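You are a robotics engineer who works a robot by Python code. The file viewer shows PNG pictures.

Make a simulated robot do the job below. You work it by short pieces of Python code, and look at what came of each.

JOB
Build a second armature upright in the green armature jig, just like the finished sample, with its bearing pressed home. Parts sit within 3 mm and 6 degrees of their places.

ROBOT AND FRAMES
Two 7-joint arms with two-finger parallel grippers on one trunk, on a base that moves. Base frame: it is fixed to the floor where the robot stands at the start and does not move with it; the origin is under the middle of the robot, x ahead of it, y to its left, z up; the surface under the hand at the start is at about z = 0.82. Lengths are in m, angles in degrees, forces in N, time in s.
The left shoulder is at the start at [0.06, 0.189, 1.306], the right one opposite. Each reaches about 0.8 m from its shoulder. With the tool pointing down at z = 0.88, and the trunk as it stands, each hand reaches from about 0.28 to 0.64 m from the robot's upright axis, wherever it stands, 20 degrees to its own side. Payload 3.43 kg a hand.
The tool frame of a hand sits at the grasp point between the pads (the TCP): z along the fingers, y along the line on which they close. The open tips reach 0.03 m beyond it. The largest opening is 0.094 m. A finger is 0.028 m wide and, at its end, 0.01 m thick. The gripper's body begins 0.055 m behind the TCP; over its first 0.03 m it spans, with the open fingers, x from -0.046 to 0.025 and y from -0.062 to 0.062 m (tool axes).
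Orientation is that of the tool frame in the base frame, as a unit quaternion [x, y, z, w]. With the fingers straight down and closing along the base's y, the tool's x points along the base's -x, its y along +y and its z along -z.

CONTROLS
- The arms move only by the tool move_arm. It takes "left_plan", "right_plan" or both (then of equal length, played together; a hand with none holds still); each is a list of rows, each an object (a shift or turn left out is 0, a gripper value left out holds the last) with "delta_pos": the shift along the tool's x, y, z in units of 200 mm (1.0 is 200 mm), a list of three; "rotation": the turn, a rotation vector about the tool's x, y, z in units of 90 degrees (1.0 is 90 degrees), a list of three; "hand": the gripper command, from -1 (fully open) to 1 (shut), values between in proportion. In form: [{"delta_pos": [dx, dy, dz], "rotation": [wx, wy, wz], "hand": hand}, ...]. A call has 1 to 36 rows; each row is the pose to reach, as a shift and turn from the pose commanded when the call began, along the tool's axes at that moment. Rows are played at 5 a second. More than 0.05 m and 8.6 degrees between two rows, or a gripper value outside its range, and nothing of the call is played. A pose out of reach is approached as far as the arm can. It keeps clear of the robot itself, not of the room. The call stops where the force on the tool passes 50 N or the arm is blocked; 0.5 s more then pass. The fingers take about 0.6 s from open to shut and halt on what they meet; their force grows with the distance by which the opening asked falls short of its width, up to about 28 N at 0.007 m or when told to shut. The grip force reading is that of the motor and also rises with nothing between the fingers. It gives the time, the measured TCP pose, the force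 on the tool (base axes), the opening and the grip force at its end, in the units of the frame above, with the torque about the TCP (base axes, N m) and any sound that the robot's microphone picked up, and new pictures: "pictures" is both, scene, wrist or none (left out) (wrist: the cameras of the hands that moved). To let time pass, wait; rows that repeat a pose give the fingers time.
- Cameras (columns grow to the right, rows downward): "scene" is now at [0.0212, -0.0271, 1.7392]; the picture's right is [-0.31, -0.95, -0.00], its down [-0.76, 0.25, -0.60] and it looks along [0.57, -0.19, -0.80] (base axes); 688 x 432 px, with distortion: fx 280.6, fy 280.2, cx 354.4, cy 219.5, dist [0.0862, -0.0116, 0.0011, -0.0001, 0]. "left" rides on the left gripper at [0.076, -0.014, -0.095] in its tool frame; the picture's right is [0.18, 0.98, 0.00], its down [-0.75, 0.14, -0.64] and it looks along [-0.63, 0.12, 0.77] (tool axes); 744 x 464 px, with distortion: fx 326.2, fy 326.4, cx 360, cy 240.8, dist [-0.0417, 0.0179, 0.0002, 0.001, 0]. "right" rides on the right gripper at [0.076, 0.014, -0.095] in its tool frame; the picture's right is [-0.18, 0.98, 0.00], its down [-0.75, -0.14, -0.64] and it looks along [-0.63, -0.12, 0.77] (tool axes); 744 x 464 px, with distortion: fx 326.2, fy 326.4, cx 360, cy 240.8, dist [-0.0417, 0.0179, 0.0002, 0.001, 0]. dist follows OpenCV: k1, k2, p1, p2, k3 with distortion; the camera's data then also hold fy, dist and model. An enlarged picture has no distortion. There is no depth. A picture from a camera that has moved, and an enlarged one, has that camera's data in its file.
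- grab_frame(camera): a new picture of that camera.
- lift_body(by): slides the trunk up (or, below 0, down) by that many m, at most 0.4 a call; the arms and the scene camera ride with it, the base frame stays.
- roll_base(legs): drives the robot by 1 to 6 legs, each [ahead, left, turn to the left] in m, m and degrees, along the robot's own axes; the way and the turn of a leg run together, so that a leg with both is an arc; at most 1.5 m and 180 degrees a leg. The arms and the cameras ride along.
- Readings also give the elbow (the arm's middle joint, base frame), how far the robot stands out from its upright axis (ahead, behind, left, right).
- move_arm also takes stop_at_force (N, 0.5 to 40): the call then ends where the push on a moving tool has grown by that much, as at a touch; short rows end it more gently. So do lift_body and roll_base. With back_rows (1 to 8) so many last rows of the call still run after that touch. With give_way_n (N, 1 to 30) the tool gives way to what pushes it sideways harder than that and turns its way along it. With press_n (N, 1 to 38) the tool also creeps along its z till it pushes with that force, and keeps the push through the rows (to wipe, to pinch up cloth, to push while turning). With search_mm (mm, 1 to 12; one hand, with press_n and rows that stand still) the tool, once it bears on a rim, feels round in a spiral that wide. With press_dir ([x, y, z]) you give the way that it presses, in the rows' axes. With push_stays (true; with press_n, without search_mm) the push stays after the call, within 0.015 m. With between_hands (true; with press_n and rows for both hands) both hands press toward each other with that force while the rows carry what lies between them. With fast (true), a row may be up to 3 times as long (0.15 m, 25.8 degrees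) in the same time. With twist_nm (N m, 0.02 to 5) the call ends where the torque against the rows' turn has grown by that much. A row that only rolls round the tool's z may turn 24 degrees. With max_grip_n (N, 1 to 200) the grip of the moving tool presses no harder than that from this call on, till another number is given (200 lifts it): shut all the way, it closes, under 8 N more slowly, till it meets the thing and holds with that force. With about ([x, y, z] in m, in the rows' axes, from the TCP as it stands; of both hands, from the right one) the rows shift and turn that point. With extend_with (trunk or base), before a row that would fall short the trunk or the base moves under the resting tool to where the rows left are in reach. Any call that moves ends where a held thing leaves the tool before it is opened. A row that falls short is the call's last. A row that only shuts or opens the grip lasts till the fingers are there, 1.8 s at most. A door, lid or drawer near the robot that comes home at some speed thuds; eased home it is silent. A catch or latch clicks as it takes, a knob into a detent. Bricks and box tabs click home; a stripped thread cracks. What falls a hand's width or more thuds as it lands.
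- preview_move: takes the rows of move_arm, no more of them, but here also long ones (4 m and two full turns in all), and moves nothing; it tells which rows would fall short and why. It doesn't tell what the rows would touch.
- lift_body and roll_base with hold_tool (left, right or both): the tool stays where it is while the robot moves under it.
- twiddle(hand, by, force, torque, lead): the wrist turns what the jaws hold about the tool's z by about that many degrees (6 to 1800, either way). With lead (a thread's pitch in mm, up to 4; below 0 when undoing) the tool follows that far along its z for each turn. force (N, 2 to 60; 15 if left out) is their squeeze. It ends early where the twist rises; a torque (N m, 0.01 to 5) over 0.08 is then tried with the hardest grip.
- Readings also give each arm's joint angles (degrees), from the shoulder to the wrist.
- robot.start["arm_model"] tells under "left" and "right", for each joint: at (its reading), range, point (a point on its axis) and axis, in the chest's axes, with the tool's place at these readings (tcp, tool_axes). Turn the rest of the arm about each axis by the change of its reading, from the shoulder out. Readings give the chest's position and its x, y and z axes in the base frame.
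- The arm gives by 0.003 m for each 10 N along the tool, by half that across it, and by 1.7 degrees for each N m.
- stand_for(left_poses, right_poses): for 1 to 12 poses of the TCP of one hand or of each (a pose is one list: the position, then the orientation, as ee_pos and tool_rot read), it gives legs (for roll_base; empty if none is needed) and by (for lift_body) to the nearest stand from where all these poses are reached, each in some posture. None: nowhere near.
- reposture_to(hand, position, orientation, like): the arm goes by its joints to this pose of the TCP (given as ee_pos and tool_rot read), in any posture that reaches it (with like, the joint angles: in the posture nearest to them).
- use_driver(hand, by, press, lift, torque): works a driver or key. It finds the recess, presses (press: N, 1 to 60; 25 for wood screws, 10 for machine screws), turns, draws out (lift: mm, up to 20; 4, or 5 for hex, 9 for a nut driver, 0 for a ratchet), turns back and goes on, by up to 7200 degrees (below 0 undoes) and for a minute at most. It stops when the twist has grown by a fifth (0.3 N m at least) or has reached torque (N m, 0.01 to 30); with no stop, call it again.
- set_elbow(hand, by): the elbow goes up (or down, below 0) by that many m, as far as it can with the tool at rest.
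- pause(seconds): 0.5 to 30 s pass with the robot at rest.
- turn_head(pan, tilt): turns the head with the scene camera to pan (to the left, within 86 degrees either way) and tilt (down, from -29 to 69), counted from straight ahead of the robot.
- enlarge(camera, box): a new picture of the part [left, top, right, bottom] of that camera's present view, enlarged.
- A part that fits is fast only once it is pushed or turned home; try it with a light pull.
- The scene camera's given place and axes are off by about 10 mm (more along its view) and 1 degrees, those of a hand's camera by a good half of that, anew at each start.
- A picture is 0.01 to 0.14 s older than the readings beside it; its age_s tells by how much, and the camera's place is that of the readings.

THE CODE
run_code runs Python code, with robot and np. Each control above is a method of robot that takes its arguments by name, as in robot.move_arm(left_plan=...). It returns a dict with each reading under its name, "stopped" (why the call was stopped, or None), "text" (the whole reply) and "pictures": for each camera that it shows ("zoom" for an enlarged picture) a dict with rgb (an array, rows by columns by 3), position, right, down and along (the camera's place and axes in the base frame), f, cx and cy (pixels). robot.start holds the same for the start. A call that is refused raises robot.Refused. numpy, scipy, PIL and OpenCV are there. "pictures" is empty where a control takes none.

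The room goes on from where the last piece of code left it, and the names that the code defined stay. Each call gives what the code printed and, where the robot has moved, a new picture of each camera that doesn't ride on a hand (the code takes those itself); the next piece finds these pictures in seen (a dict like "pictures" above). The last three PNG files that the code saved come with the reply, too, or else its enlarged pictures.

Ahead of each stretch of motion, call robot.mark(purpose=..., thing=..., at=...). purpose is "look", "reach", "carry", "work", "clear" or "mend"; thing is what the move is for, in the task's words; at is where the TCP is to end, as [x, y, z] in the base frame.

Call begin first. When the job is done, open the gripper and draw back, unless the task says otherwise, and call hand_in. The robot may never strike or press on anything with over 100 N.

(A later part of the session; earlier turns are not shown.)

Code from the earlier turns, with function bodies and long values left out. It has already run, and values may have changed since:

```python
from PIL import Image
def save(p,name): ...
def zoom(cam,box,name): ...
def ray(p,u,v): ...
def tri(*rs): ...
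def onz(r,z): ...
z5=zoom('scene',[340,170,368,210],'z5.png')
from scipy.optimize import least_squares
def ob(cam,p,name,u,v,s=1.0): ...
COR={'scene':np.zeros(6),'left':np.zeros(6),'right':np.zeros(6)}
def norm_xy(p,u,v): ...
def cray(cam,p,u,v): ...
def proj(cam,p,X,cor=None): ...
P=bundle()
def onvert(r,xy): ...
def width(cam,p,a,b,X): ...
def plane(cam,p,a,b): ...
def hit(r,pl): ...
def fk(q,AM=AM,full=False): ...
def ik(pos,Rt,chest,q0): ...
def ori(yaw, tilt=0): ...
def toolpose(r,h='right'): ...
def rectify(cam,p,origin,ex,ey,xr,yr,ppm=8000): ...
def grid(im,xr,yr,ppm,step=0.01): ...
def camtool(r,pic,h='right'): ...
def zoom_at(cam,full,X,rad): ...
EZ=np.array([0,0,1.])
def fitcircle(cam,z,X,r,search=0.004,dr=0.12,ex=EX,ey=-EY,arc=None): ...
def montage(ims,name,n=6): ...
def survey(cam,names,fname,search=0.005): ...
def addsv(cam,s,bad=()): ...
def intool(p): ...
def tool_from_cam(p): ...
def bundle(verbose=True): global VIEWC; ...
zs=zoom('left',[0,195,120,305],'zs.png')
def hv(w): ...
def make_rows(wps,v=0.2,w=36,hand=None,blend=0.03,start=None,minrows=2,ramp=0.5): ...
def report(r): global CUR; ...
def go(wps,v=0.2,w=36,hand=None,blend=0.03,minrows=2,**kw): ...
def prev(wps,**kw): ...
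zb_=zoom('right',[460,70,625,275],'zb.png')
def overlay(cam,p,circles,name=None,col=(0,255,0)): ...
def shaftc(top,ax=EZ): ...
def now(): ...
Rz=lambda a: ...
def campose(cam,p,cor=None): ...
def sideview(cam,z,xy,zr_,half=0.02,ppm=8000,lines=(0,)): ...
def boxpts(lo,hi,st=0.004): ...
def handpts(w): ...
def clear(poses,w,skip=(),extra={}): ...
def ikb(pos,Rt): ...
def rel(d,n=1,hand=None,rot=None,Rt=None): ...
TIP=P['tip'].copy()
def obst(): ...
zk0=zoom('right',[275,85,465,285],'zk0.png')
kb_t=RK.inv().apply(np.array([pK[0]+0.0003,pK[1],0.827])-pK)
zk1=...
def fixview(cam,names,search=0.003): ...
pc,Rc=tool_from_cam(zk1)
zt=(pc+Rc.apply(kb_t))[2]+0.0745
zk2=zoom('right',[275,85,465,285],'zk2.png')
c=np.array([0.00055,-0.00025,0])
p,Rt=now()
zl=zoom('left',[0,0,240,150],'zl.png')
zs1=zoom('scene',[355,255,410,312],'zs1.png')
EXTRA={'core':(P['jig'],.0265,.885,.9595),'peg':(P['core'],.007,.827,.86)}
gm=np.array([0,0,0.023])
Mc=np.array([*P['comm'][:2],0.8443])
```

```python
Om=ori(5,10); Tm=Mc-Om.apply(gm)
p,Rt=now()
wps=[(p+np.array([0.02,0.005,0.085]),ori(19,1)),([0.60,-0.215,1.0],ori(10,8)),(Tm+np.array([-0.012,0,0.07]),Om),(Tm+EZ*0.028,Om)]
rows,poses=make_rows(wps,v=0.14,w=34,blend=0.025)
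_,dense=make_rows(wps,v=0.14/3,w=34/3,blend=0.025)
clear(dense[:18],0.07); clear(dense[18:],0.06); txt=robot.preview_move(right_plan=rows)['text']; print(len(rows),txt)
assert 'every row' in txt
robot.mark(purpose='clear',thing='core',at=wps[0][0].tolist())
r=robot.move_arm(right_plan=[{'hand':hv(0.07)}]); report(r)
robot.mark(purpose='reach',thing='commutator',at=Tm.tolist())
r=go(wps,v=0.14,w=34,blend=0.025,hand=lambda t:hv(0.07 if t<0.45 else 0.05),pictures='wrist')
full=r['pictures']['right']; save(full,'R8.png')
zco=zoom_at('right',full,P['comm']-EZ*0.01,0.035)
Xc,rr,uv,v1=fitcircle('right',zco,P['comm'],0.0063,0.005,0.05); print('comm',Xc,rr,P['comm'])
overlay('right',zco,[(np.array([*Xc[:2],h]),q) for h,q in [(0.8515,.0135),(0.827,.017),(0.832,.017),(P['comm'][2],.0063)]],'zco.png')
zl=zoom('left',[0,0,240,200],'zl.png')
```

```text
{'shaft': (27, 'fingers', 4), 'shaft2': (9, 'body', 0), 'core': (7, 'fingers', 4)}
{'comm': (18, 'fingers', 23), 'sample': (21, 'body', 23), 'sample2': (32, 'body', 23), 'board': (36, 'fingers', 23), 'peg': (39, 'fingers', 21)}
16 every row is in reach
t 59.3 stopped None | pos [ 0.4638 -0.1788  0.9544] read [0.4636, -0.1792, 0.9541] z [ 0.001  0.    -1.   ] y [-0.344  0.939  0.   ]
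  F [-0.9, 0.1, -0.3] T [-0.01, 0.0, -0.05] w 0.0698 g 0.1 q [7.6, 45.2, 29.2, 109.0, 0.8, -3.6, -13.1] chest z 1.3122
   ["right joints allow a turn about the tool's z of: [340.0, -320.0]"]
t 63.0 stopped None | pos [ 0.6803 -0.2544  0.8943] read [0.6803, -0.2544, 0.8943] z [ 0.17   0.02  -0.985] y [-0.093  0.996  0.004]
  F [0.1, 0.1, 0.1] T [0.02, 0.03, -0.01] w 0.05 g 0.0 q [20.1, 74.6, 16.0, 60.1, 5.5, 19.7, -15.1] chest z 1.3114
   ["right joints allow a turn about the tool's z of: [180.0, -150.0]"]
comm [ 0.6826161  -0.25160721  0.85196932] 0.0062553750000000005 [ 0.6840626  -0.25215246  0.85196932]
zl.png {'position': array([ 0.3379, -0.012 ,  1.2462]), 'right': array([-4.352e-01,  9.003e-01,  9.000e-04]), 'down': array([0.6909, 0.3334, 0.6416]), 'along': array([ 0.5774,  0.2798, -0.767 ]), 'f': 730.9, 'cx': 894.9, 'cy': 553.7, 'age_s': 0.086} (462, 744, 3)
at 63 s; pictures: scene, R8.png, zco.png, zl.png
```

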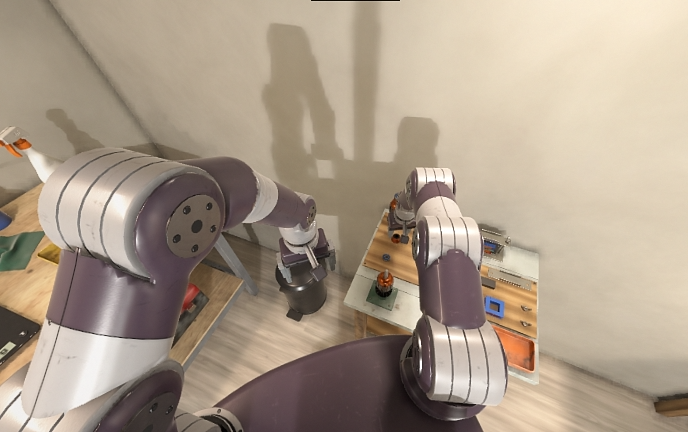

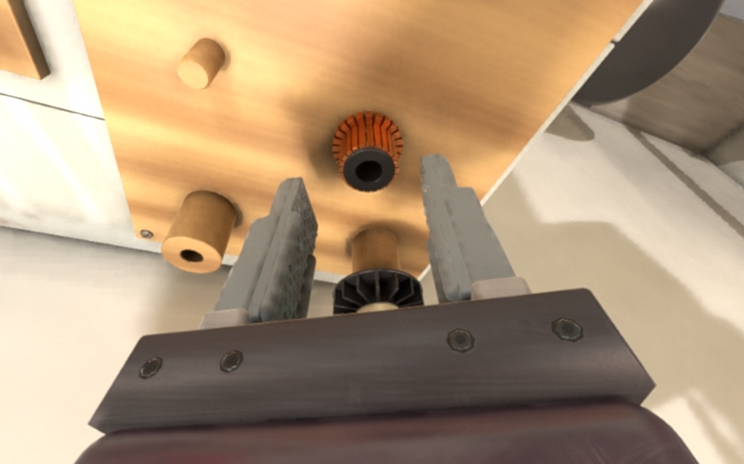

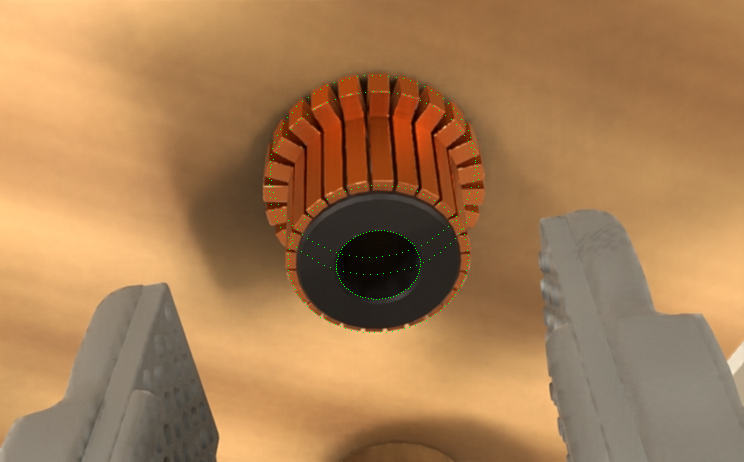

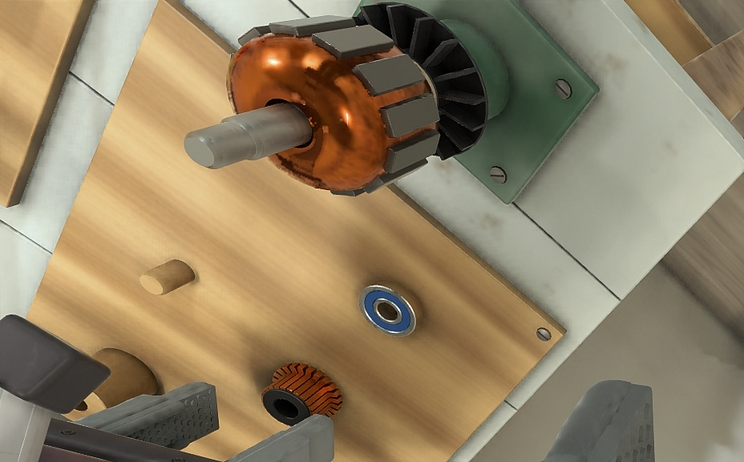

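```python
def find_tip():
    fixview('left',['js_nl','js_fl','bs_nl']); fixview('scene',['js_nl','js_nr','bs_nl'])
    rs=[]; ims=[]
    for cam in ['left','scene']:
        full=robot.grab_frame(camera=cam)['pictures'][cam]; z=zoom_at(cam,full,TIP,0.012)
        Xc,rr,uv,v1=fitcircle(cam,z,TIP,0.00383,0.002,0.03); print(cam,Xc.round(4),rr); rs.append(cray(cam,z,*uv)); ims.append(v1)
    montage(ims,'tip.png',2); print(tri(*rs))
Xm=Xc.copy(); find_tip()
Tm=np.array([0.6835,-0.2519,0.8443])-Om.apply(gm)
r=go([(Tm,Om)],v=0.025,stop_at_force=5,pictures='wrist')
full=r['pictures']['right']
zco=zoom_at('right',full,P['comm']-EZ*0.01,0.035)
Xc,rr,uv,v1=fitcircle('right',zco,P['comm'],0.0063,0.005,0.05); print('comm',Xc,rr,P['comm'])
overlay('right',zco,[(np.array([*Xc[:2],h]),q) for h,q in [(0.8515,.0135),(0.827,.017),(0.832,.017),(P['comm'][2],.0063)]],'zco.png')
pc,Rc=tool_from_cam(full); print('comm top in tool',Rc.inv().apply(Xc-pc))
```

```text
left view fix [ 0.5  0.3 -0.1] [-0.05  0.05 -0.  ] res [ 0.1 -0.4  0.  -0.  -0.   0.8]
scene view fix [-0.   0.  -0.1] [ 0.01 -0.01 -0.01] res [ 0.   1.4  0.  -0.2 -0.1 -0.8]
left [ 0.4638 -0.1792  1.0016] 0.0037761874999999996
scene [ 0.4643 -0.1794  1.0016] 0.0038304874999999998
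(array([ 0.4642, -0.1795,  1.0012]), [0.2, 0.2])
t 64.8 stopped None | pos [ 0.681  -0.2523  0.8668] read [0.681, -0.2528, 0.8679] z [ 0.172  0.009 -0.985] y [-0.083  0.997 -0.006]
  F [0.2, 0.2, -0.2] T [0.04, -0.01, -0.02] w 0.05 g 0.0 q [19.5, 79.6, 15.3, 56.3, 3.9, 18.7, -12.6] chest z 1.3114
   ["right joints allow a turn about the tool's z of: [180.0, -160.0]"]
comm [ 0.68372335 -0.25204496  0.85196932] 0.006152375 [ 0.6840626  -0.25215246  0.85196932]
comm top in tool [-0.0003085  -0.00032507  0.01402108]
at 65 s; pictures: scene, tip.png, zco.png
```

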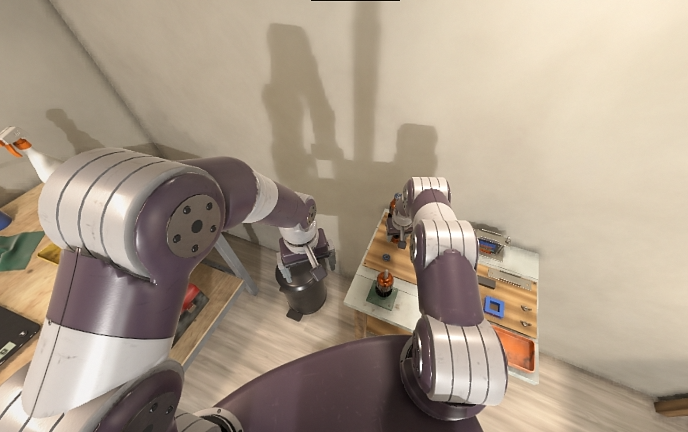

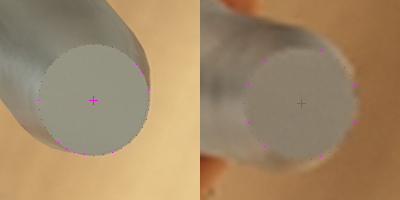

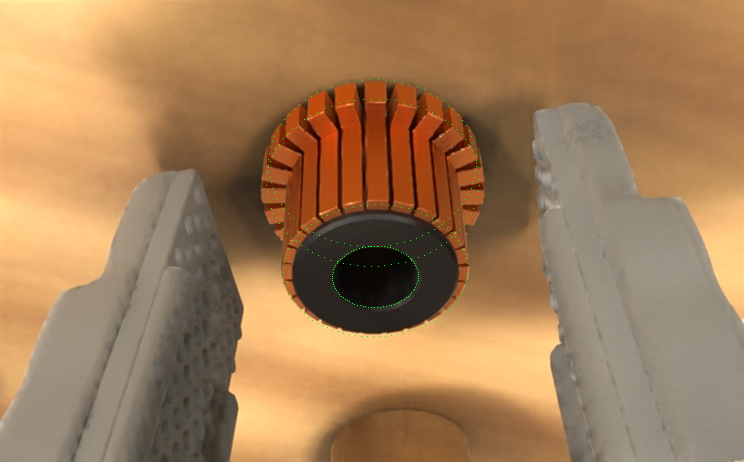

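```python
mt_t=Rc.inv().apply(Xc-pc); mt_t[1]=0
r=robot.move_arm(right_plan=[{'hand':1.0}],pictures='wrist'); report(r)
zm0=zoom('right',[305,130,425,260],'zm0.png')
pM,RM_=now(); mb_t=mt_t-RM_.inv().apply(EZ)*0.025
Ojm=Rz(17)*RM_; Th=TIP+EZ*0.010-Ojm.apply(mb_t)
wps=[(pM+np.array([-0.002,0,0.045]),None),(pM+np.array([-0.11,0.035,0.2]),Rz(9)*RM_),(Th+EZ*0.02,Ojm),(Th,Ojm)]
rows,poses=make_rows(wps,v=0.14,w=30,blend=0.02,ramp=0.7)
clear(poses,0.027,skip=['comm','board'])
for pp,Rk in poses: c=pp+Rk.apply(mb_t); print((c-TIP).round(3),end=' ')
txt=robot.preview_move(right_plan=rows)['text']; print(txt)
if 'every row' in txt and 0.023<r['right_gripper_width']<0.029:
    robot.mark(purpose='carry',thing='commutator',at=(Th-EZ*0.052).tolist())
    r=robot.move_arm(right_plan=rows,pictures='wrist'); report(r)
    zm1=zoom('right',[305,130,425,260],'zm1.png')
    fixview('right',['js_nl','js_fr','b2s','bs_fr']); fixview('left',['js_nl','js_fl','brg','bs_nl']); fixview('scene',['js_nl','js_nr','bs_nl'])
    zm2=zoom('right',[290,60,440,260],'zm2.png')
    zl=zoom('left',[0,0,140,130],'zl.png')
    zs1=zoom('scene',[360,250,410,305],'zs1.png')
    pc,Rc=tool_from_cam(zm1); mt=pc+Rc.apply(mt_t)
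    for z,X in [(zm0,P['comm']),(zm1,mt)]:
        Xc,rr,uv,v1=fitcircle('right',z,X,0.0062,0.003,0.05); print('comm top',Xc,rr,uv)
    save(zm2,'zm2.png'); save(zl,'zl.png')
    Image.fromarray(np.hstack([sideview(c,z,TIP,(0.96,1.06),half=0.022,ppm=8000,lines=(0,.005,.017)) for c,z in [('right',zm2),('left',zl),('scene',zs1)]])).save('sv.png')
```

```text
t 65.6 stopped None | pos [ 0.6811 -0.2524  0.8664] read [0.6812, -0.2528, 0.8675] z [ 0.171  0.01  -0.985] y [-0.084  0.996 -0.004]
  F [0.2, 0.4, -0.2] T [0.02, -0.02, -0.01] w 0.0271 g 27.8 q [19.5, 79.8, 15.2, 56.1, 4.1, 18.9, -12.8] chest z 1.3114
   ["right joints allow a turn about the tool's z of: [180.0, -160.0]"]
zm0.png {'position': array([ 0.5895, -0.2451,  0.9458]), 'right': array([0.0985, 0.9948, 0.0267]), 'down': array([ 0.6422, -0.084 ,  0.7619]), 'along': array([ 0.7602, -0.058 , -0.6472]), 'f': 1153.4, 'cx': 354.3, 'cy': 393.8, 'age_s': 0.107} (462, 744, 3)
{'shaft2': (19, 'fingers', 16), 'sample': (20, 'body', 0), 'sample2': (33, 'body', 2)}
[ 0.219 -0.073 -0.17 ] [ 0.219 -0.073 -0.158] [ 0.217 -0.073 -0.139] [ 0.208 -0.07  -0.115] [ 0.193 -0.065 -0.093] [ 0.177 -0.06  -0.071] [ 0.161 -0.055 -0.048] [ 0.146 -0.049 -0.026] [ 0.13  -0.044 -0.004] [ 0.114 -0.039  0.017] [ 0.092 -0.032  0.027] [ 0.066 -0.023  0.028] [ 0.04  -0.014  0.029] [ 0.015 -0.005  0.029] [ 0.002 -0.001  0.023] [0.    0.    0.014] [0.   0.   0.01] every row is in reach
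t 69.5 stopped None | pos [ 0.459  -0.1788  1.0496] read [0.4586, -0.1783, 1.0495] z [ 0.166  0.056 -0.985] y [-0.368  0.93  -0.009]
  F [0.2, -0.2, 0.0] T [-0.01, -0.01, -0.01] w 0.0271 g 27.7 q [8.8, 0.1, 63.9, 102.9, 32.6, 3.8, -47.6] chest z 1.3108
   ["right joints allow a turn about the tool's z of: [350.0, -150.0]"]
zm1.png {'position': array([ 0.3692, -0.1991,  1.1297]), 'right': array([-0.1938,  0.9808,  0.0227]), 'down': array([0.6346, 0.1077, 0.7654]), 'along': array([ 0.7482,  0.1627, -0.6432]), 'f': 1153.4, 'cx': 354.3, 'cy': 393.8, 'age_s': 0.078} (462, 744, 3)
right view fix [ 0.1 -0.1 -0.4] [ 0.05 -0.01  0.03] res [ 0.7 -0.8 -0.4  1.9 -0.2 -0.3]
left view fix [ 0.8  0.3 -0.2] [-0.06  0.03 -0.02] res [ 0.2 -0.3  0.3 -0.3 -0.6  0.8  0.2  0.1]
scene view fix [-0.   0.   0.1] [-0.01 -0.   -0.02] res [-0.1  0.4 -0.  -1.2  0.2  0.5]
zm2.png {'position': array([ 0.3692, -0.1991,  1.1297]), 'right': array([-0.1938,  0.9808,  0.0227]), 'down': array([0.6346, 0.1077, 0.7654]), 'along': array([ 0.7482,  0.1627, -0.6432]), 'f': 744.2, 'cx': 360.7, 'cy': 417.9, 'age_s': 0.078} (462, 744, 3)
zl.png {'position': array([ 0.338 , -0.0117,  1.2462]), 'right': array([-4.352e-01,  9.003e-01,  7.000e-04]), 'down': array([0.691 , 0.3336, 0.6414]), 'along': array([ 0.5772,  0.2796, -0.7672]), 'f': 1123.8, 'cx': 1376.1, 'cy': 851.1, 'age_s': 0.1} (462, 744, 3)
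zs1.png {'position': array([ 0.092 , -0.072 ,  1.7439]), 'right': array([-4.690e-02, -9.989e-01, -4.000e-04]), 'down': array([-0.7962,  0.0376, -0.6038]), 'along': array([ 0.6032, -0.028 , -0.7971]), 'f': 2233.8, 'cx': 101.4, 'cy': -242.3, 'age_s': 0.081} (433, 688, 3)
comm top [ 0.6843736  -0.25162496  0.85196932] 0.0061909999999999995 [375.07083961 308.77198882]
comm top [ 0.46257233 -0.17804438  1.03590935] 0.006234 [374.6932408  308.73747616]
right picture right = [ 0.205 -0.979  0.   ]
left picture right = [-0.78  -0.626  0.   ]
scene picture right = [-0.257 -0.966  0.   ]
at 69 s; pictures: scene, zm2.png, zl.png, sv.png
```

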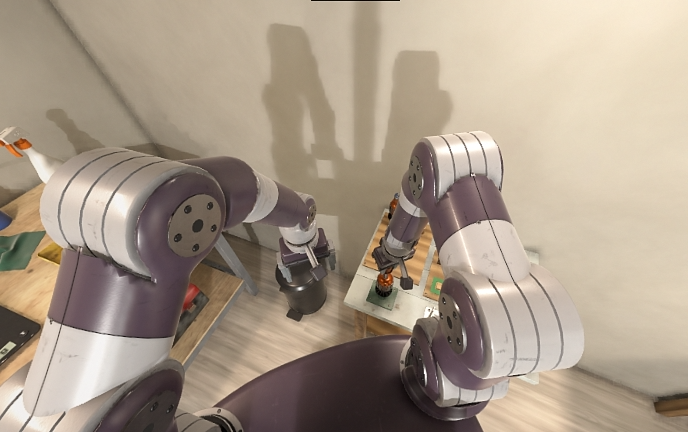

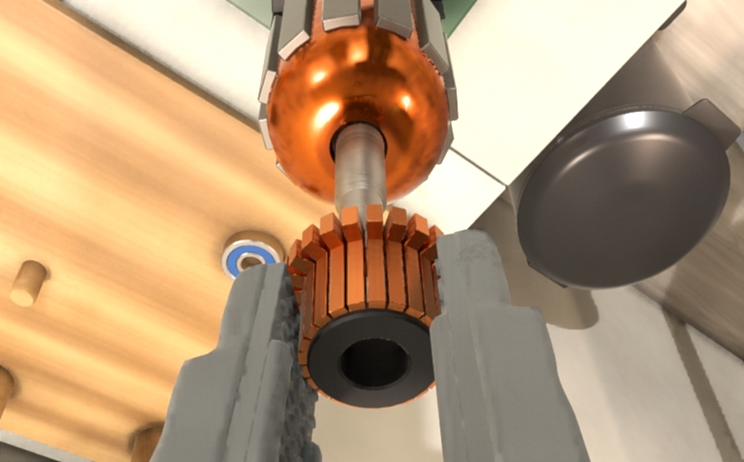

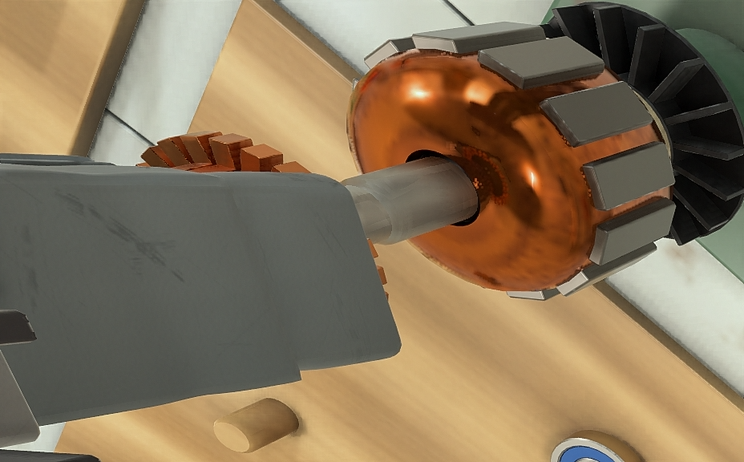

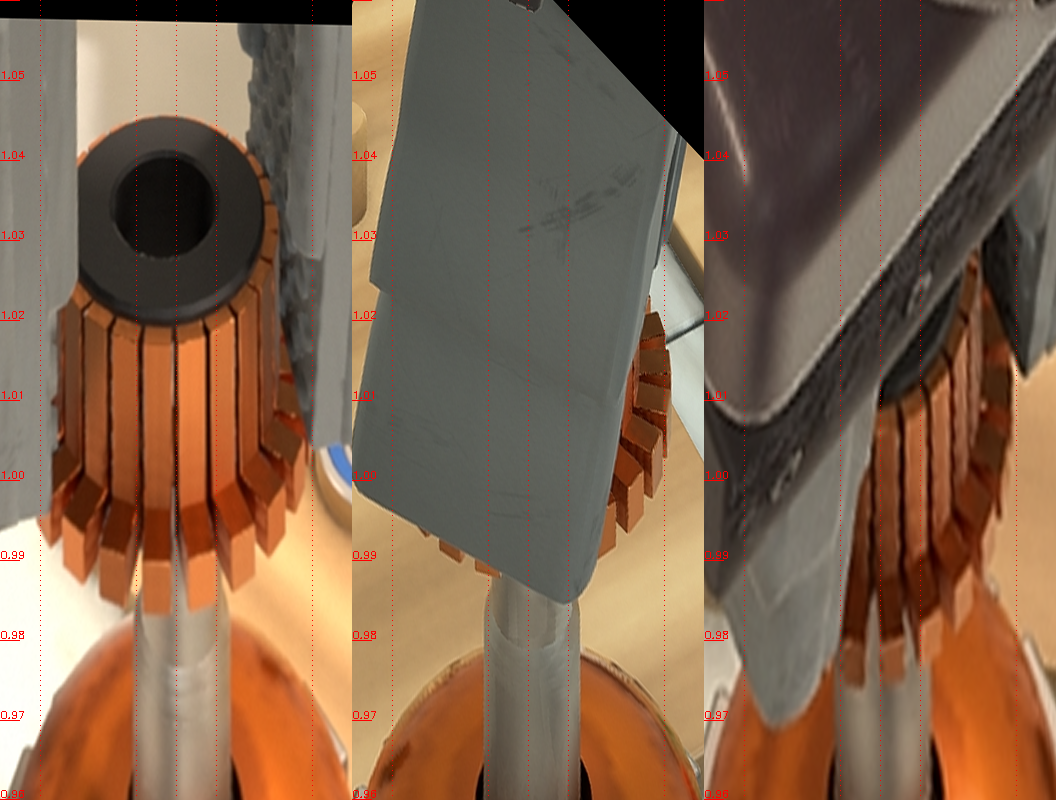

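```python
p,Rt=now(); c=np.array([0.0017,-0.0017,0])
r=go([(p+c-EZ*0.005,None),(p+c-EZ*0.056,None)],v=0.02,blend=0.001,stop_at_force=7,pictures='wrist')
p,Rt=now(); print('comm bottom',p+Rt.apply(mb_t))
zm3=zoom('right',[290,90,440,290],'zm3.png')
zl=zoom('left',[0,0,240,150],'zl.png')
zs1=zoom('scene',[355,255,410,312],'zs1.png')
```

```text
t 73.2 stopped stopped in row 16 (right hand): the force on the tool changed by as much as was asked; the commanded pose now lies on the row's line, as far along as the tool got | pos [ 0.461  -0.1795  0.9972] read [0.4627, -0.1803, 0.9973] z [ 0.163  0.057 -0.985] y [-0.368  0.93  -0.008]
  F [0.2, -0.3, -0.4] T [-0.03, 0.03, 0.02] w 0.0271 g 28.3 q [9.1, -0.2, 82.1, 85.2, 35.9, 3.6, -51.1] chest z 1.3107
   ["right joints allow a turn about the tool's z of: [350.0, -140.0]", "stopped in row 16 (right hand): the force on the tool changed by as much as was asked; the commanded pose now lies on the row's line, as far along as the tool got"]
comm bottom [ 0.4636553  -0.17867216  0.95842493]
zm3.png {'position': array([ 0.3694, -0.1984,  1.0773]), 'right': array([-0.1933,  0.9809,  0.0232]), 'down': array([0.6363, 0.1073, 0.764 ]), 'along': array([ 0.7468,  0.1625, -0.6449]), 'f': 747.1, 'cx': 360.6, 'cy': 348.7, 'age_s': 0.094} (462, 744, 3)
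zl.png {'position': array([ 0.3382, -0.0117,  1.2462]), 'right': array([-4.353e-01,  9.003e-01,  9.000e-04]), 'down': array([0.6911, 0.3335, 0.6413]), 'along': array([ 0.5771,  0.2797, -0.7673]), 'f': 968.3, 'cx': 1100.9, 'cy': 733.6, 'age_s': 0.082} (462, 744, 3)
zs1.png {'position': array([ 0.0922, -0.0721,  1.7438]), 'right': array([-4.680e-02, -9.989e-01, -4.000e-04]), 'down': array([-0.7963,  0.0376, -0.6037]), 'along': array([ 0.6031, -0.0279, -0.7972]), 'f': 2157.2, 'cx': 128.8, 'cy': -272.0, 'age_s': 0.097} (433, 688, 3)
at 73 s; pictures: scene, zm3.png, zl.png, zs1.png
```

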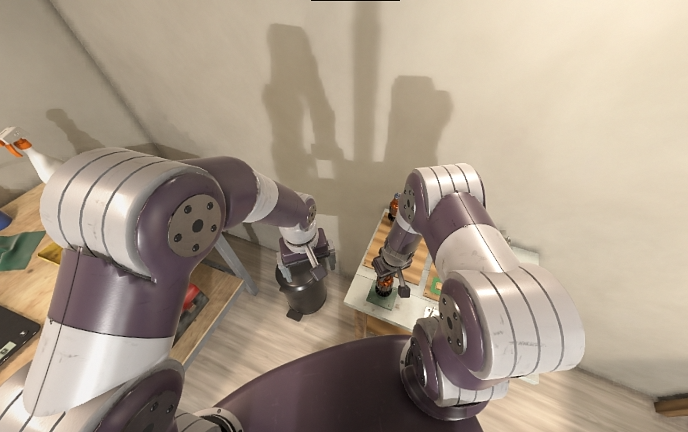

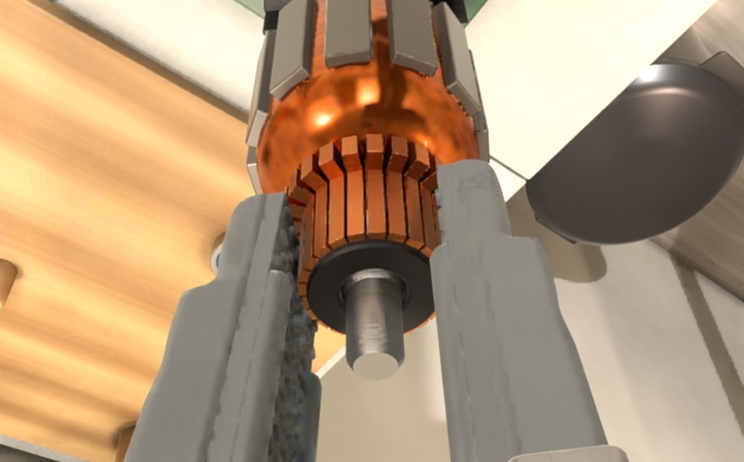

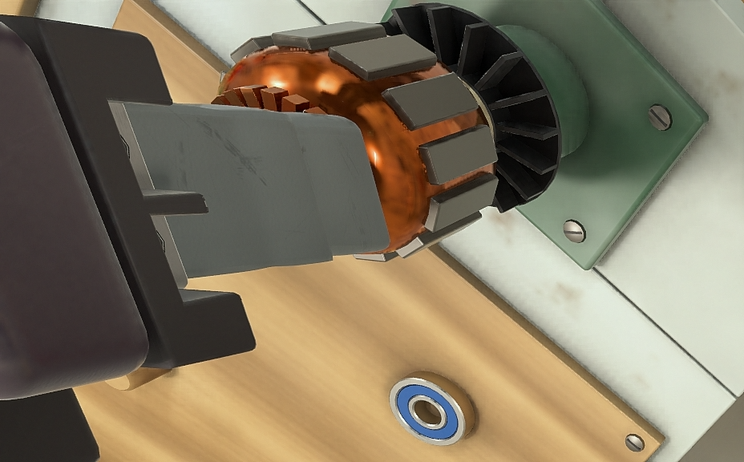

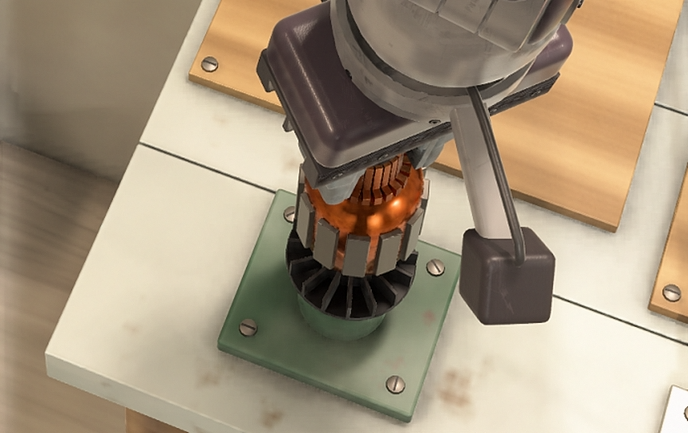

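```python
EXTRA['comm']=(P['jig'],.0137,.959,.984)
Ob=ori(15,0); Tb=np.array([*P['brg'][:2],0.859])
p,Rt=now()
wps=[(p+np.array([0.03,0.01,0.05]),ori(21,7)),([0.575,-0.195,1.0],ori(17,2)),(Tb+EZ*0.07,Ob),(Tb+EZ*0.022,Ob)]
rows,poses=make_rows(wps,v=0.13,w=34,blend=0.025)
_,dense=make_rows(wps,v=0.13/3,w=34/3,blend=0.025)
clear(dense,0.052); txt=robot.preview_move(right_plan=rows)['text']; print(len(rows),txt)
clear([(Tb,Ob)],0.052)
for yaw in (25,35): clear([(Tb,ori(yaw,0))],0.052)
```

```text
{'shaft': (23, 'fingers', 0), 'shaft2': (19, 'fingers', 0), 'core': (7, 'fingers', 0), 'comm': (12, 'fingers', 0), 'brg': (18, 'fingers', 35), 'board': (24, 'fingers', 35)}
14 every row is in reach
{'shaft': (29, 'cam', 0), 'shaft2': (28, 'cam', 0), 'core': (9, 'cam', 0), 'comm': (20, 'cam', 0), 'brg': (11, 'fingers', 0), 'board': (2, 'fingers', 0)}
{'core': (21, 'cam', 0), 'comm': (33, 'cam', 0), 'brg': (11, 'fingers', 0), 'board': (2, 'fingers', 0)}
{'core': (39, 'cam', 0), 'brg': (11, 'fingers', 0), 'board': (2, 'fingers', 0)}
at 73 s; pictures: scene
```

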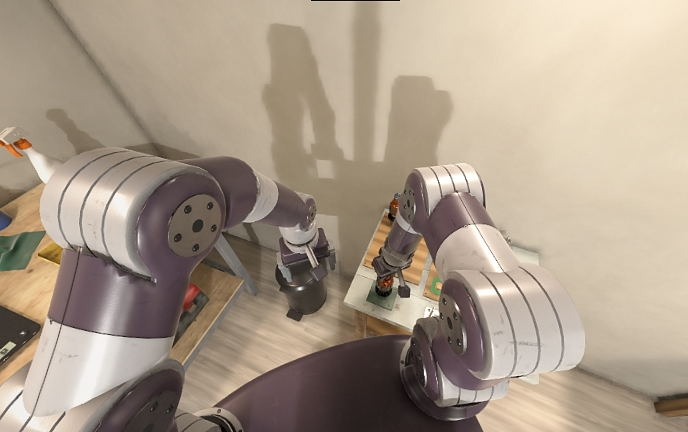

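```python
Ob=ori(35,0)
wps=[(p+np.array([0.03,0.01,0.05]),ori(24,7)),([0.575,-0.195,1.0],ori(32,2)),(Tb+EZ*0.07,Ob),(Tb+EZ*0.022,Ob)]
rows,poses=make_rows(wps,v=0.13,w=34,blend=0.025)
_,dense=make_rows(wps,v=0.13/3,w=34/3,blend=0.025)
clear(dense,0.052); txt=robot.preview_move(right_plan=rows)['text']; print(len(rows),txt)
assert 'every row' in txt
robot.mark(purpose='clear',thing='commutator',at=wps[0][0].tolist())
r=robot.move_arm(right_plan=[{'hand':hv(0.052)}]); report(r)
robot.mark(purpose='reach',thing='bearing',at=Tb.tolist())
r=go(wps,v=0.13,w=34,blend=0.025,pictures='wrist')
full=r['pictures']['right']
find_tip()
zco=zoom_at('right',full,P['brg']-EZ*0.003,0.03)
Xb,rr,uv,v1=fitcircle('right',zco,P['brg'],0.012,0.005,0.04); print('brg',Xb,rr,P['brg'])
overlay('right',zco,[(np.array([*Xb[:2],h]),q) for h,q in [(0.836,.015),(0.827,.015),(P['brg'][2],.012)]],'zco.png')
zl=zoom('left',[0,0,200,130],'zl.png')
```

```text
{'shaft': (23, 'fingers', 0), 'shaft2': (19, 'fingers', 0), 'core': (7, 'fingers', 0), 'comm': (12, 'fingers', 0), 'brg': (18, 'fingers', 35), 'board': (24, 'fingers', 35)}
14 every row is in reach
t 74.6 stopped None | pos [ 0.4615 -0.1799  0.9976] read [0.4612, -0.1798, 0.9979] z [ 0.163  0.056 -0.985] y [-0.368  0.93  -0.008]
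  F [0.4, -0.1, 0.5] T [0.01, -0.04, 0.05] w 0.0521 g 0.0 q [9.3, 0.0, 82.2, 84.9, 35.8, 3.7, -51.2] chest z 1.3108
   ["right joints allow a turn about the tool's z of: [350.0, -140.0]"]
t 78.0 stopped None | pos [ 0.6035 -0.2085  0.8828] read [0.6042, -0.2087, 0.8829] z [ 0.001  0.008 -1.   ] y [-0.573  0.82   0.006]
  F [0.9, -1.3, 0.5] T [0.02, -0.01, 0.01] w 0.0521 g 0.0 q [14.1, 67.1, 25.5, 67.2, 1.3, 20.0, -35.0] chest z 1.3106
   ["right joints allow a turn about the tool's z of: [200.0, -130.0]"]
left view fix [ 0.6  0.2 -0.2] [-0.07  0.01  0.03] res [ 0.3 -0.7  0.6 -0.2 -1.   3.2]
scene view fix [ 0.   0.  -0.2] [ 0.01 -0.   -0.  ] res [ 0.1  1.4 -0.  -0.1 -0.1 -1.1]
left [ 0.4639 -0.179   1.0016] 0.0037761874999999996
scene [ 0.4643 -0.1792  1.0016] 0.0038169124999999997
(array([ 0.4642, -0.1792,  1.0014]), [0.2, 0.2])
brg [ 0.60364098 -0.20627374  0.83573865] 0.012039999999999999 [ 0.60372098 -0.20671374  0.83573865]
zl.png {'position': array([ 0.3381, -0.012 ,  1.2462]), 'right': array([-0.4352,  0.9003,  0.001 ]), 'down': array([0.691 , 0.3334, 0.6415]), 'along': array([ 0.5772,  0.2798, -0.7672]), 'f': 1117.4, 'cx': 1283.5, 'cy': 846.5, 'age_s': 0.101} (462, 744, 3)
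at 78 s; pictures: scene, tip.png, zco.png, zl.png
```

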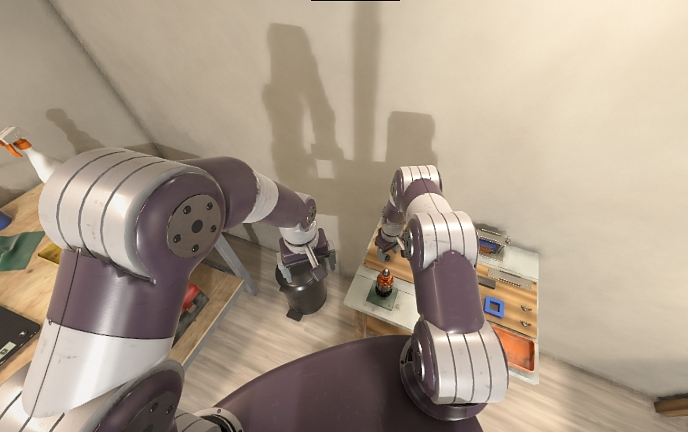

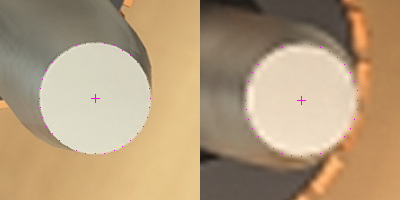

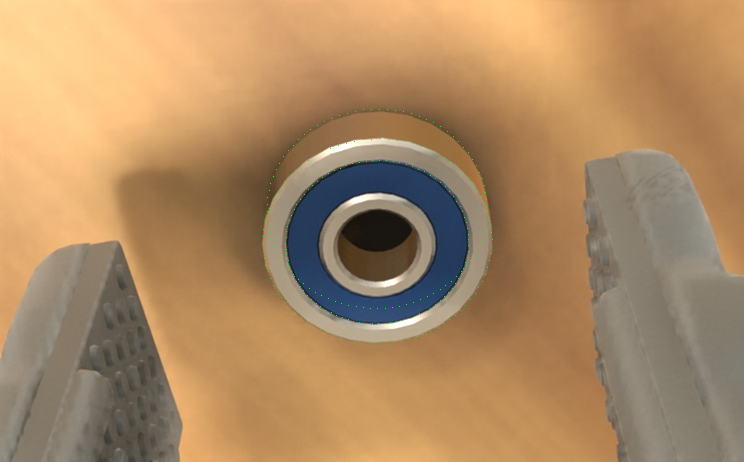

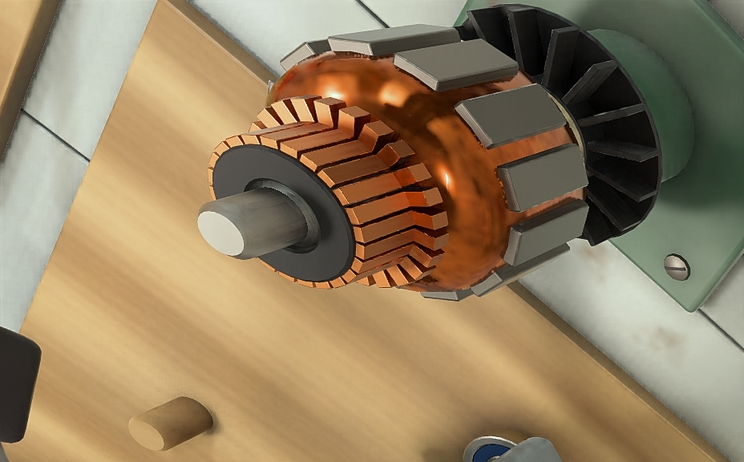

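```python
def stackc(top):
    top=np.array(top)
    return [(top-EZ*d,q) for d,q in [(0,.00383),(.0175,.0135),(.0375,.017),(.0425,.017),(.058,.026),(.0905,.026),(.1285,.028)]]
ST=np.array([*P['sbrg'][:2],onvert(cray('left',zs,191,417),P['sbrg'][:2])[2]]); print('sample tip',ST,onvert(cray('right',zb_,475,429.5),P['sbrg'][:2]),onvert(cray('scene',z5,337,49),P['sbrg'][:2]),'bearing',P['sbrg'],P['stip'])
overlay('left',zl,stackc(TIP),'o1.png')
overlay('left',zs,stackc(ST),'o2.png')
overlay('right',zb_,stackc(ST),'o3.png')
```

```text
sample tip [ 0.76494128 -0.25328279  0.9984    ] [ 0.7651 -0.2538  0.999 ] [ 0.765  -0.2531  0.9993] bearing [ 0.76494128 -0.25328279  0.99206704] [ 0.76602994 -0.25348779  0.99818949]
at 78 s; pictures: o1.png, o2.png, o3.png
```

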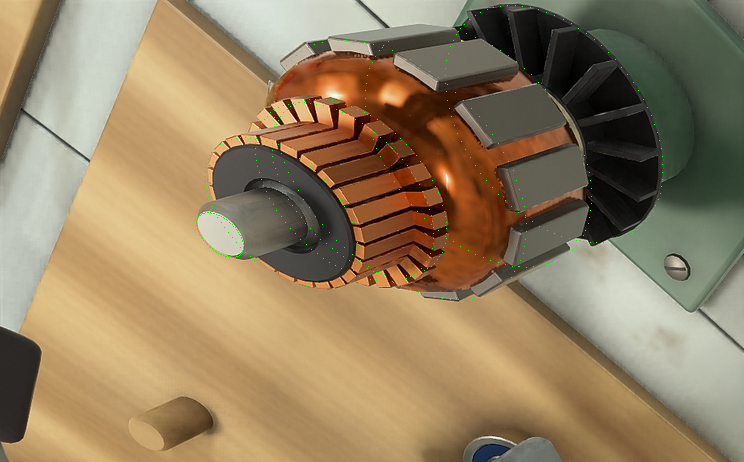

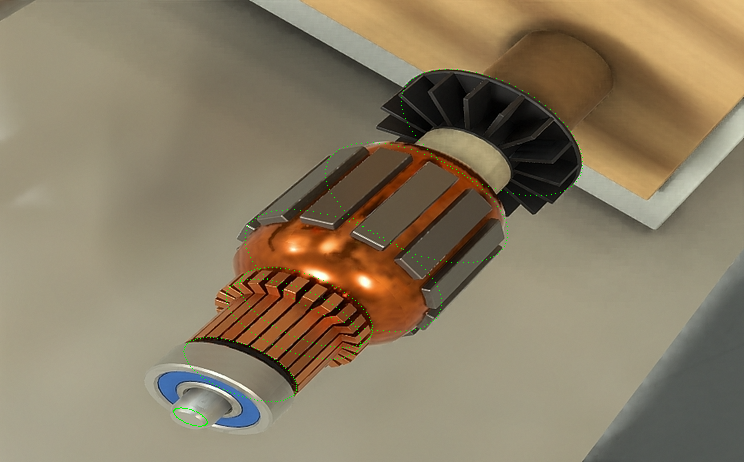

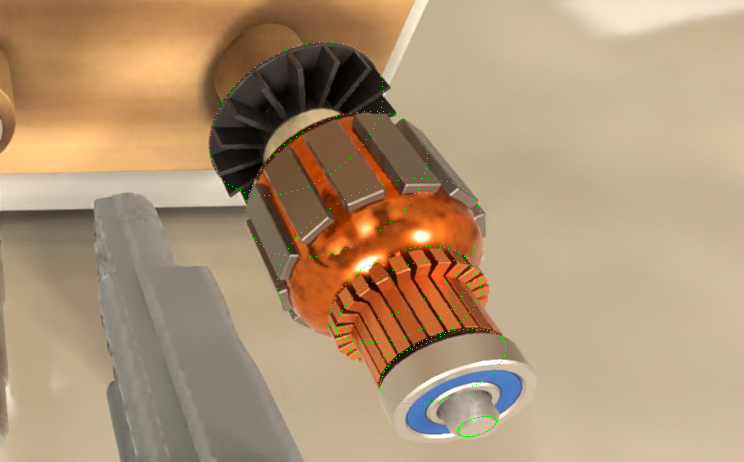

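```python
Tb=np.array([0.6037,-0.2065,0.8587])
r=go([(Tb,Ob)],v=0.025,stop_at_force=4,pictures='wrist')
full=r['pictures']['right']
zco=zoom_at('right',full,P['brg']-EZ*0.003,0.03)
Xb,rr,uv,v1=fitcircle('right',zco,P['brg'],0.012,0.005,0.04); print('brg',Xb,rr,P['brg'])
overlay('right',zco,[(np.array([*Xb[:2],h]),q) for h,q in [(0.836,.015),(0.827,.015),(P['brg'][2],.012)]],'zco.png')
pc,Rc=tool_from_cam(full); print('brg top in tool',Rc.inv().apply(Xb-pc))
```

```text
t 80.1 stopped None | pos [ 0.6026 -0.2056  0.8592] read [0.6033, -0.2057, 0.8593] z [-0.    -0.001 -1.   ] y [-0.572  0.821 -0.   ]
  F [-0.5, -0.5, 0.0] T [-0.01, -0.04, -0.02] w 0.0521 g 0.1 q [13.5, 72.0, 24.6, 63.4, -0.1, 19.9, -33.2] chest z 1.3106
   ["right joints allow a turn about the tool's z of: [200.0, -140.0]"]
brg [ 0.60264098 -0.20659374  0.83573865] 0.012039999999999999 [ 0.60372098 -0.20671374  0.83573865]
brg top in tool [-1.69796918e-05 -1.40147101e-03  2.34186336e-02]
at 80 s; pictures: scene, zco.png
```

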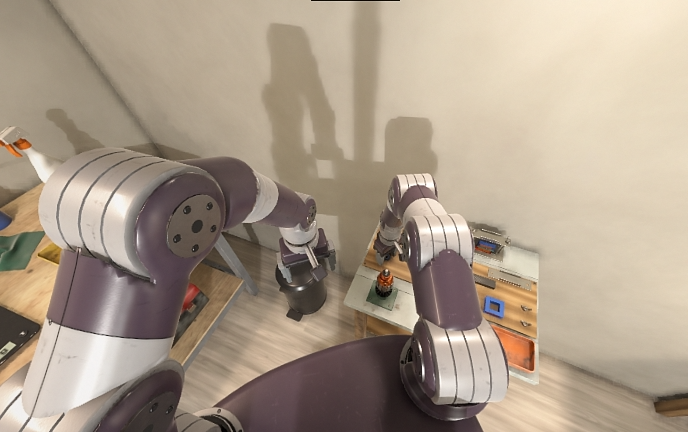

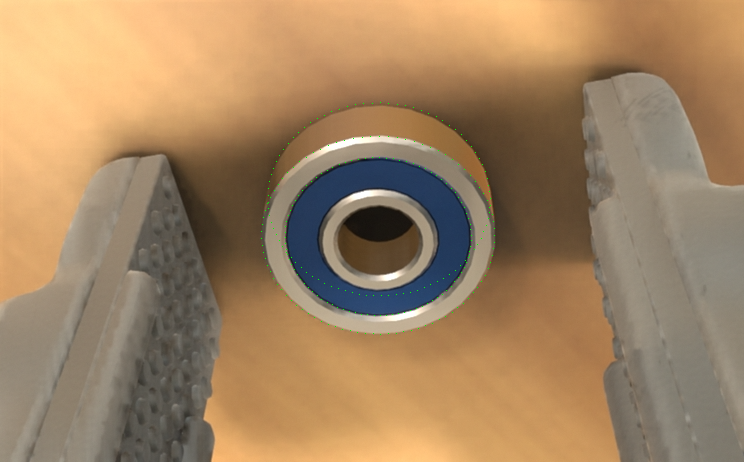

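```python
r=robot.move_arm(right_plan=[{'delta_pos':[0,-0.0012/0.2,0.0007/0.2],'hand':1.0}]*3,pictures='wrist'); report(r)
zb0_=zoom('right',[305,130,425,260],'zb0.png')
Xb,rr,uv0,v1=fitcircle('right',zb0_,P['brg'],0.012,0.004,0.04); pc,Rc=tool_from_cam(zb0_); bt_t=Rc.inv().apply(Xb-pc); print('brg top in tool',bt_t,rr,uv0)
pB,RB=now(); bax_t=RB.inv().apply(EZ); bb_t=bt_t-bax_t*0.009
Ojb=Rz(-17)*RB; Th=TIP+EZ*0.008-Ojb.apply(bb_t)
wps=[(pB+np.array([0,0,0.09]),None),(pB+np.array([-0.04,0.008,0.195]),Rz(-7)*RB),(Th+EZ*0.02,Ojb),(Th,Ojb)]
rows,poses=make_rows(wps,v=0.14,w=30,blend=0.02,ramp=0.7)
clear(poses,0.03,skip=['brg','board'])
for pp,Rk in poses: c=pp+Rk.apply(bb_t); print((c-TIP).round(3),end=' ')
txt=robot.preview_move(right_plan=rows)['text']; print(txt)
if 'every row' in txt and 0.026<r['right_gripper_width']<0.032:
    robot.mark(purpose='carry',thing='bearing',at=(Th-EZ*0.01).tolist())
    r=robot.move_arm(right_plan=rows,pictures='wrist'); report(r)
    zb1=zoom('right',[305,130,425,260],'zb1.png')
    fixview('right',['js_nl','js_fr','js_nr','b2s','bs_fr']); fixview('left',['js_nl','js_fl','bs_nl']); fixview('scene',['js_nl','js_nr','bs_nl'])
    zb2=zoom('right',[290,60,440,260],'zb2.png')
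    zl=zoom('left',[0,0,140,130],'zl.png')
    zs1=zoom('scene',[360,250,410,305],'zs1.png')
    pc,Rc=tool_from_cam(zb1); bt=pc+Rc.apply(bt_t)
    Xc,rr,uv,v1=fitcircle('right',zb1,bt,0.012,0.003,0.04); print('brg top',Xc,rr,uv)
    save(zb2,'zb2.png'); save(zl,'zl.png')
    Image.fromarray(np.hstack([sideview(c,z,TIP,(0.95,1.05),half=0.022,ppm=8000,lines=(0,.005,.015)) for c,z in [('right',zb2),('left',zl),('scene',zs1)]])).save('sv.png')
```

```text
t 80.7 stopped None | pos [ 0.6044 -0.2062  0.858 ] read [0.6045, -0.2057, 0.857] z [-0.002 -0.003 -1.   ] y [-0.572  0.82  -0.001]
  F [0.4, 0.2, 1.0] T [0.0, -0.02, 0.02] w 0.0288 g 27.8 q [13.6, 72.2, 24.4, 63.1, -0.6, 20.3, -32.6] chest z 1.3106
   ["right joints allow a turn about the tool's z of: [200.0, -140.0]"]
zb0.png {'position': array([ 0.5346, -0.2381,  0.9542]), 'right': array([-4.110e-01,  9.116e-01, -5.000e-04]), 'down': array([0.701 , 0.3164, 0.6392]), 'along': array([ 0.5829,  0.2624, -0.7691]), 'f': 1153.4, 'cx': 354.3, 'cy': 393.8, 'age_s': 0.095} (462, 744, 3)
brg top in tool [ 7.90615626e-05 -1.68222760e-04  2.33013267e-02] 0.012051999999999998 [371.51070744 256.67611507]
{'shaft2': (13, 'fingers', 15), 'core': (39, 'cam', 0), 'comm': (28, 'fingers', 15)}
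[ 0.14  -0.027 -0.172] [ 0.14  -0.027 -0.162] [ 0.14  -0.027 -0.144] [ 0.14  -0.027 -0.119] [ 0.139 -0.027 -0.093] [ 0.133 -0.026 -0.068] [ 0.124 -0.024 -0.043] [ 0.114 -0.022 -0.018] [ 0.105 -0.02   0.006] [ 0.087 -0.017  0.019] [ 0.062 -0.012  0.023] [ 0.036 -0.007  0.025] [ 0.013 -0.002  0.026] [ 0.002 -0.     0.021] [0.    0.    0.012] [0.    0.    0.008] every row is in reach
t 84.4 stopped None | pos [ 0.4634 -0.1801  1.0417] read [0.4642, -0.1796, 1.0419] z [-0.003 -0.005 -1.   ] y [-0.314  0.95  -0.003]
  F [-0.1, -0.8, -1.3] T [-0.04, 0.0, -0.01] w 0.0288 g 27.0 q [7.5, 21.9, 37.9, 110.5, -1.4, 9.8, -9.1] chest z 1.3103
   ["right joints allow a turn about the tool's z of: [180.0, -160.0]"]
zb1.png {'position': array([ 0.3867, -0.1904,  1.1368]), 'right': array([-0.1332,  0.9911, -0.0044]), 'down': array([0.7625, 0.1054, 0.6384]), 'along': array([ 0.6332,  0.0817, -0.7697]), 'f': 1153.4, 'cx': 354.3, 'cy': 393.8, 'age_s': 0.101} (462, 744, 3)
right view fix [0.6 0.1 0.3] [-0.02  0.03  0.11] res [ 0.2 -0.3 -0.9  1.8  0.2  0.1  0.5 -0.6 -0.  -0.1]
left view fix [0.4 0.3 0. ] [-0.05  0.06 -0.  ] res [ 0.1 -0.2  0.1 -0.1  0.   0.6]
scene view fix [-0.  -0.  -0.1] [ 0.01 -0.    0.  ] res [-0.   1.4 -0.  -0.2  0.1 -0.8]
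zb2.png {'position': array([ 0.3867, -0.1904,  1.1368]), 'right': array([-0.1332,  0.9911, -0.0044]), 'down': array([0.7625, 0.1054, 0.6384]), 'along': array([ 0.6332,  0.0817, -0.7697]), 'f': 744.2, 'cx': 360.7, 'cy': 417.9, 'age_s': 0.101} (462, 744, 3)
zl.png {'position': array([ 0.3376, -0.0117,  1.2463]), 'right': array([-4.352e-01,  9.003e-01,  6.000e-04]), 'down': array([0.6907, 0.3335, 0.6417]), 'along': array([ 0.5776,  0.2796, -0.767 ]), 'f': 1123.8, 'cx': 1376.1, 'cy': 851.1, 'age_s': 0.089} (462, 744, 3)
zs1.png {'position': array([ 0.0922, -0.0719,  1.7439]), 'right': array([-4.690e-02, -9.989e-01, -3.000e-04]), 'down': array([-0.7963,  0.0375, -0.6037]), 'along': array([ 0.6031, -0.0281, -0.7972]), 'f': 2233.8, 'cx': 101.4, 'cy': -242.3, 'age_s': 0.104} (433, 688, 3)
brg top [ 0.46255251 -0.18010127  1.01826287] 0.012024 [371.47337184 256.65605294]
right picture right = [ 0.136 -0.991  0.   ]
left picture right = [-0.779 -0.627  0.   ]
scene picture right = [-0.258 -0.966  0.   ]
at 84 s; pictures: scene, zb2.png, zl.png, sv.png
```

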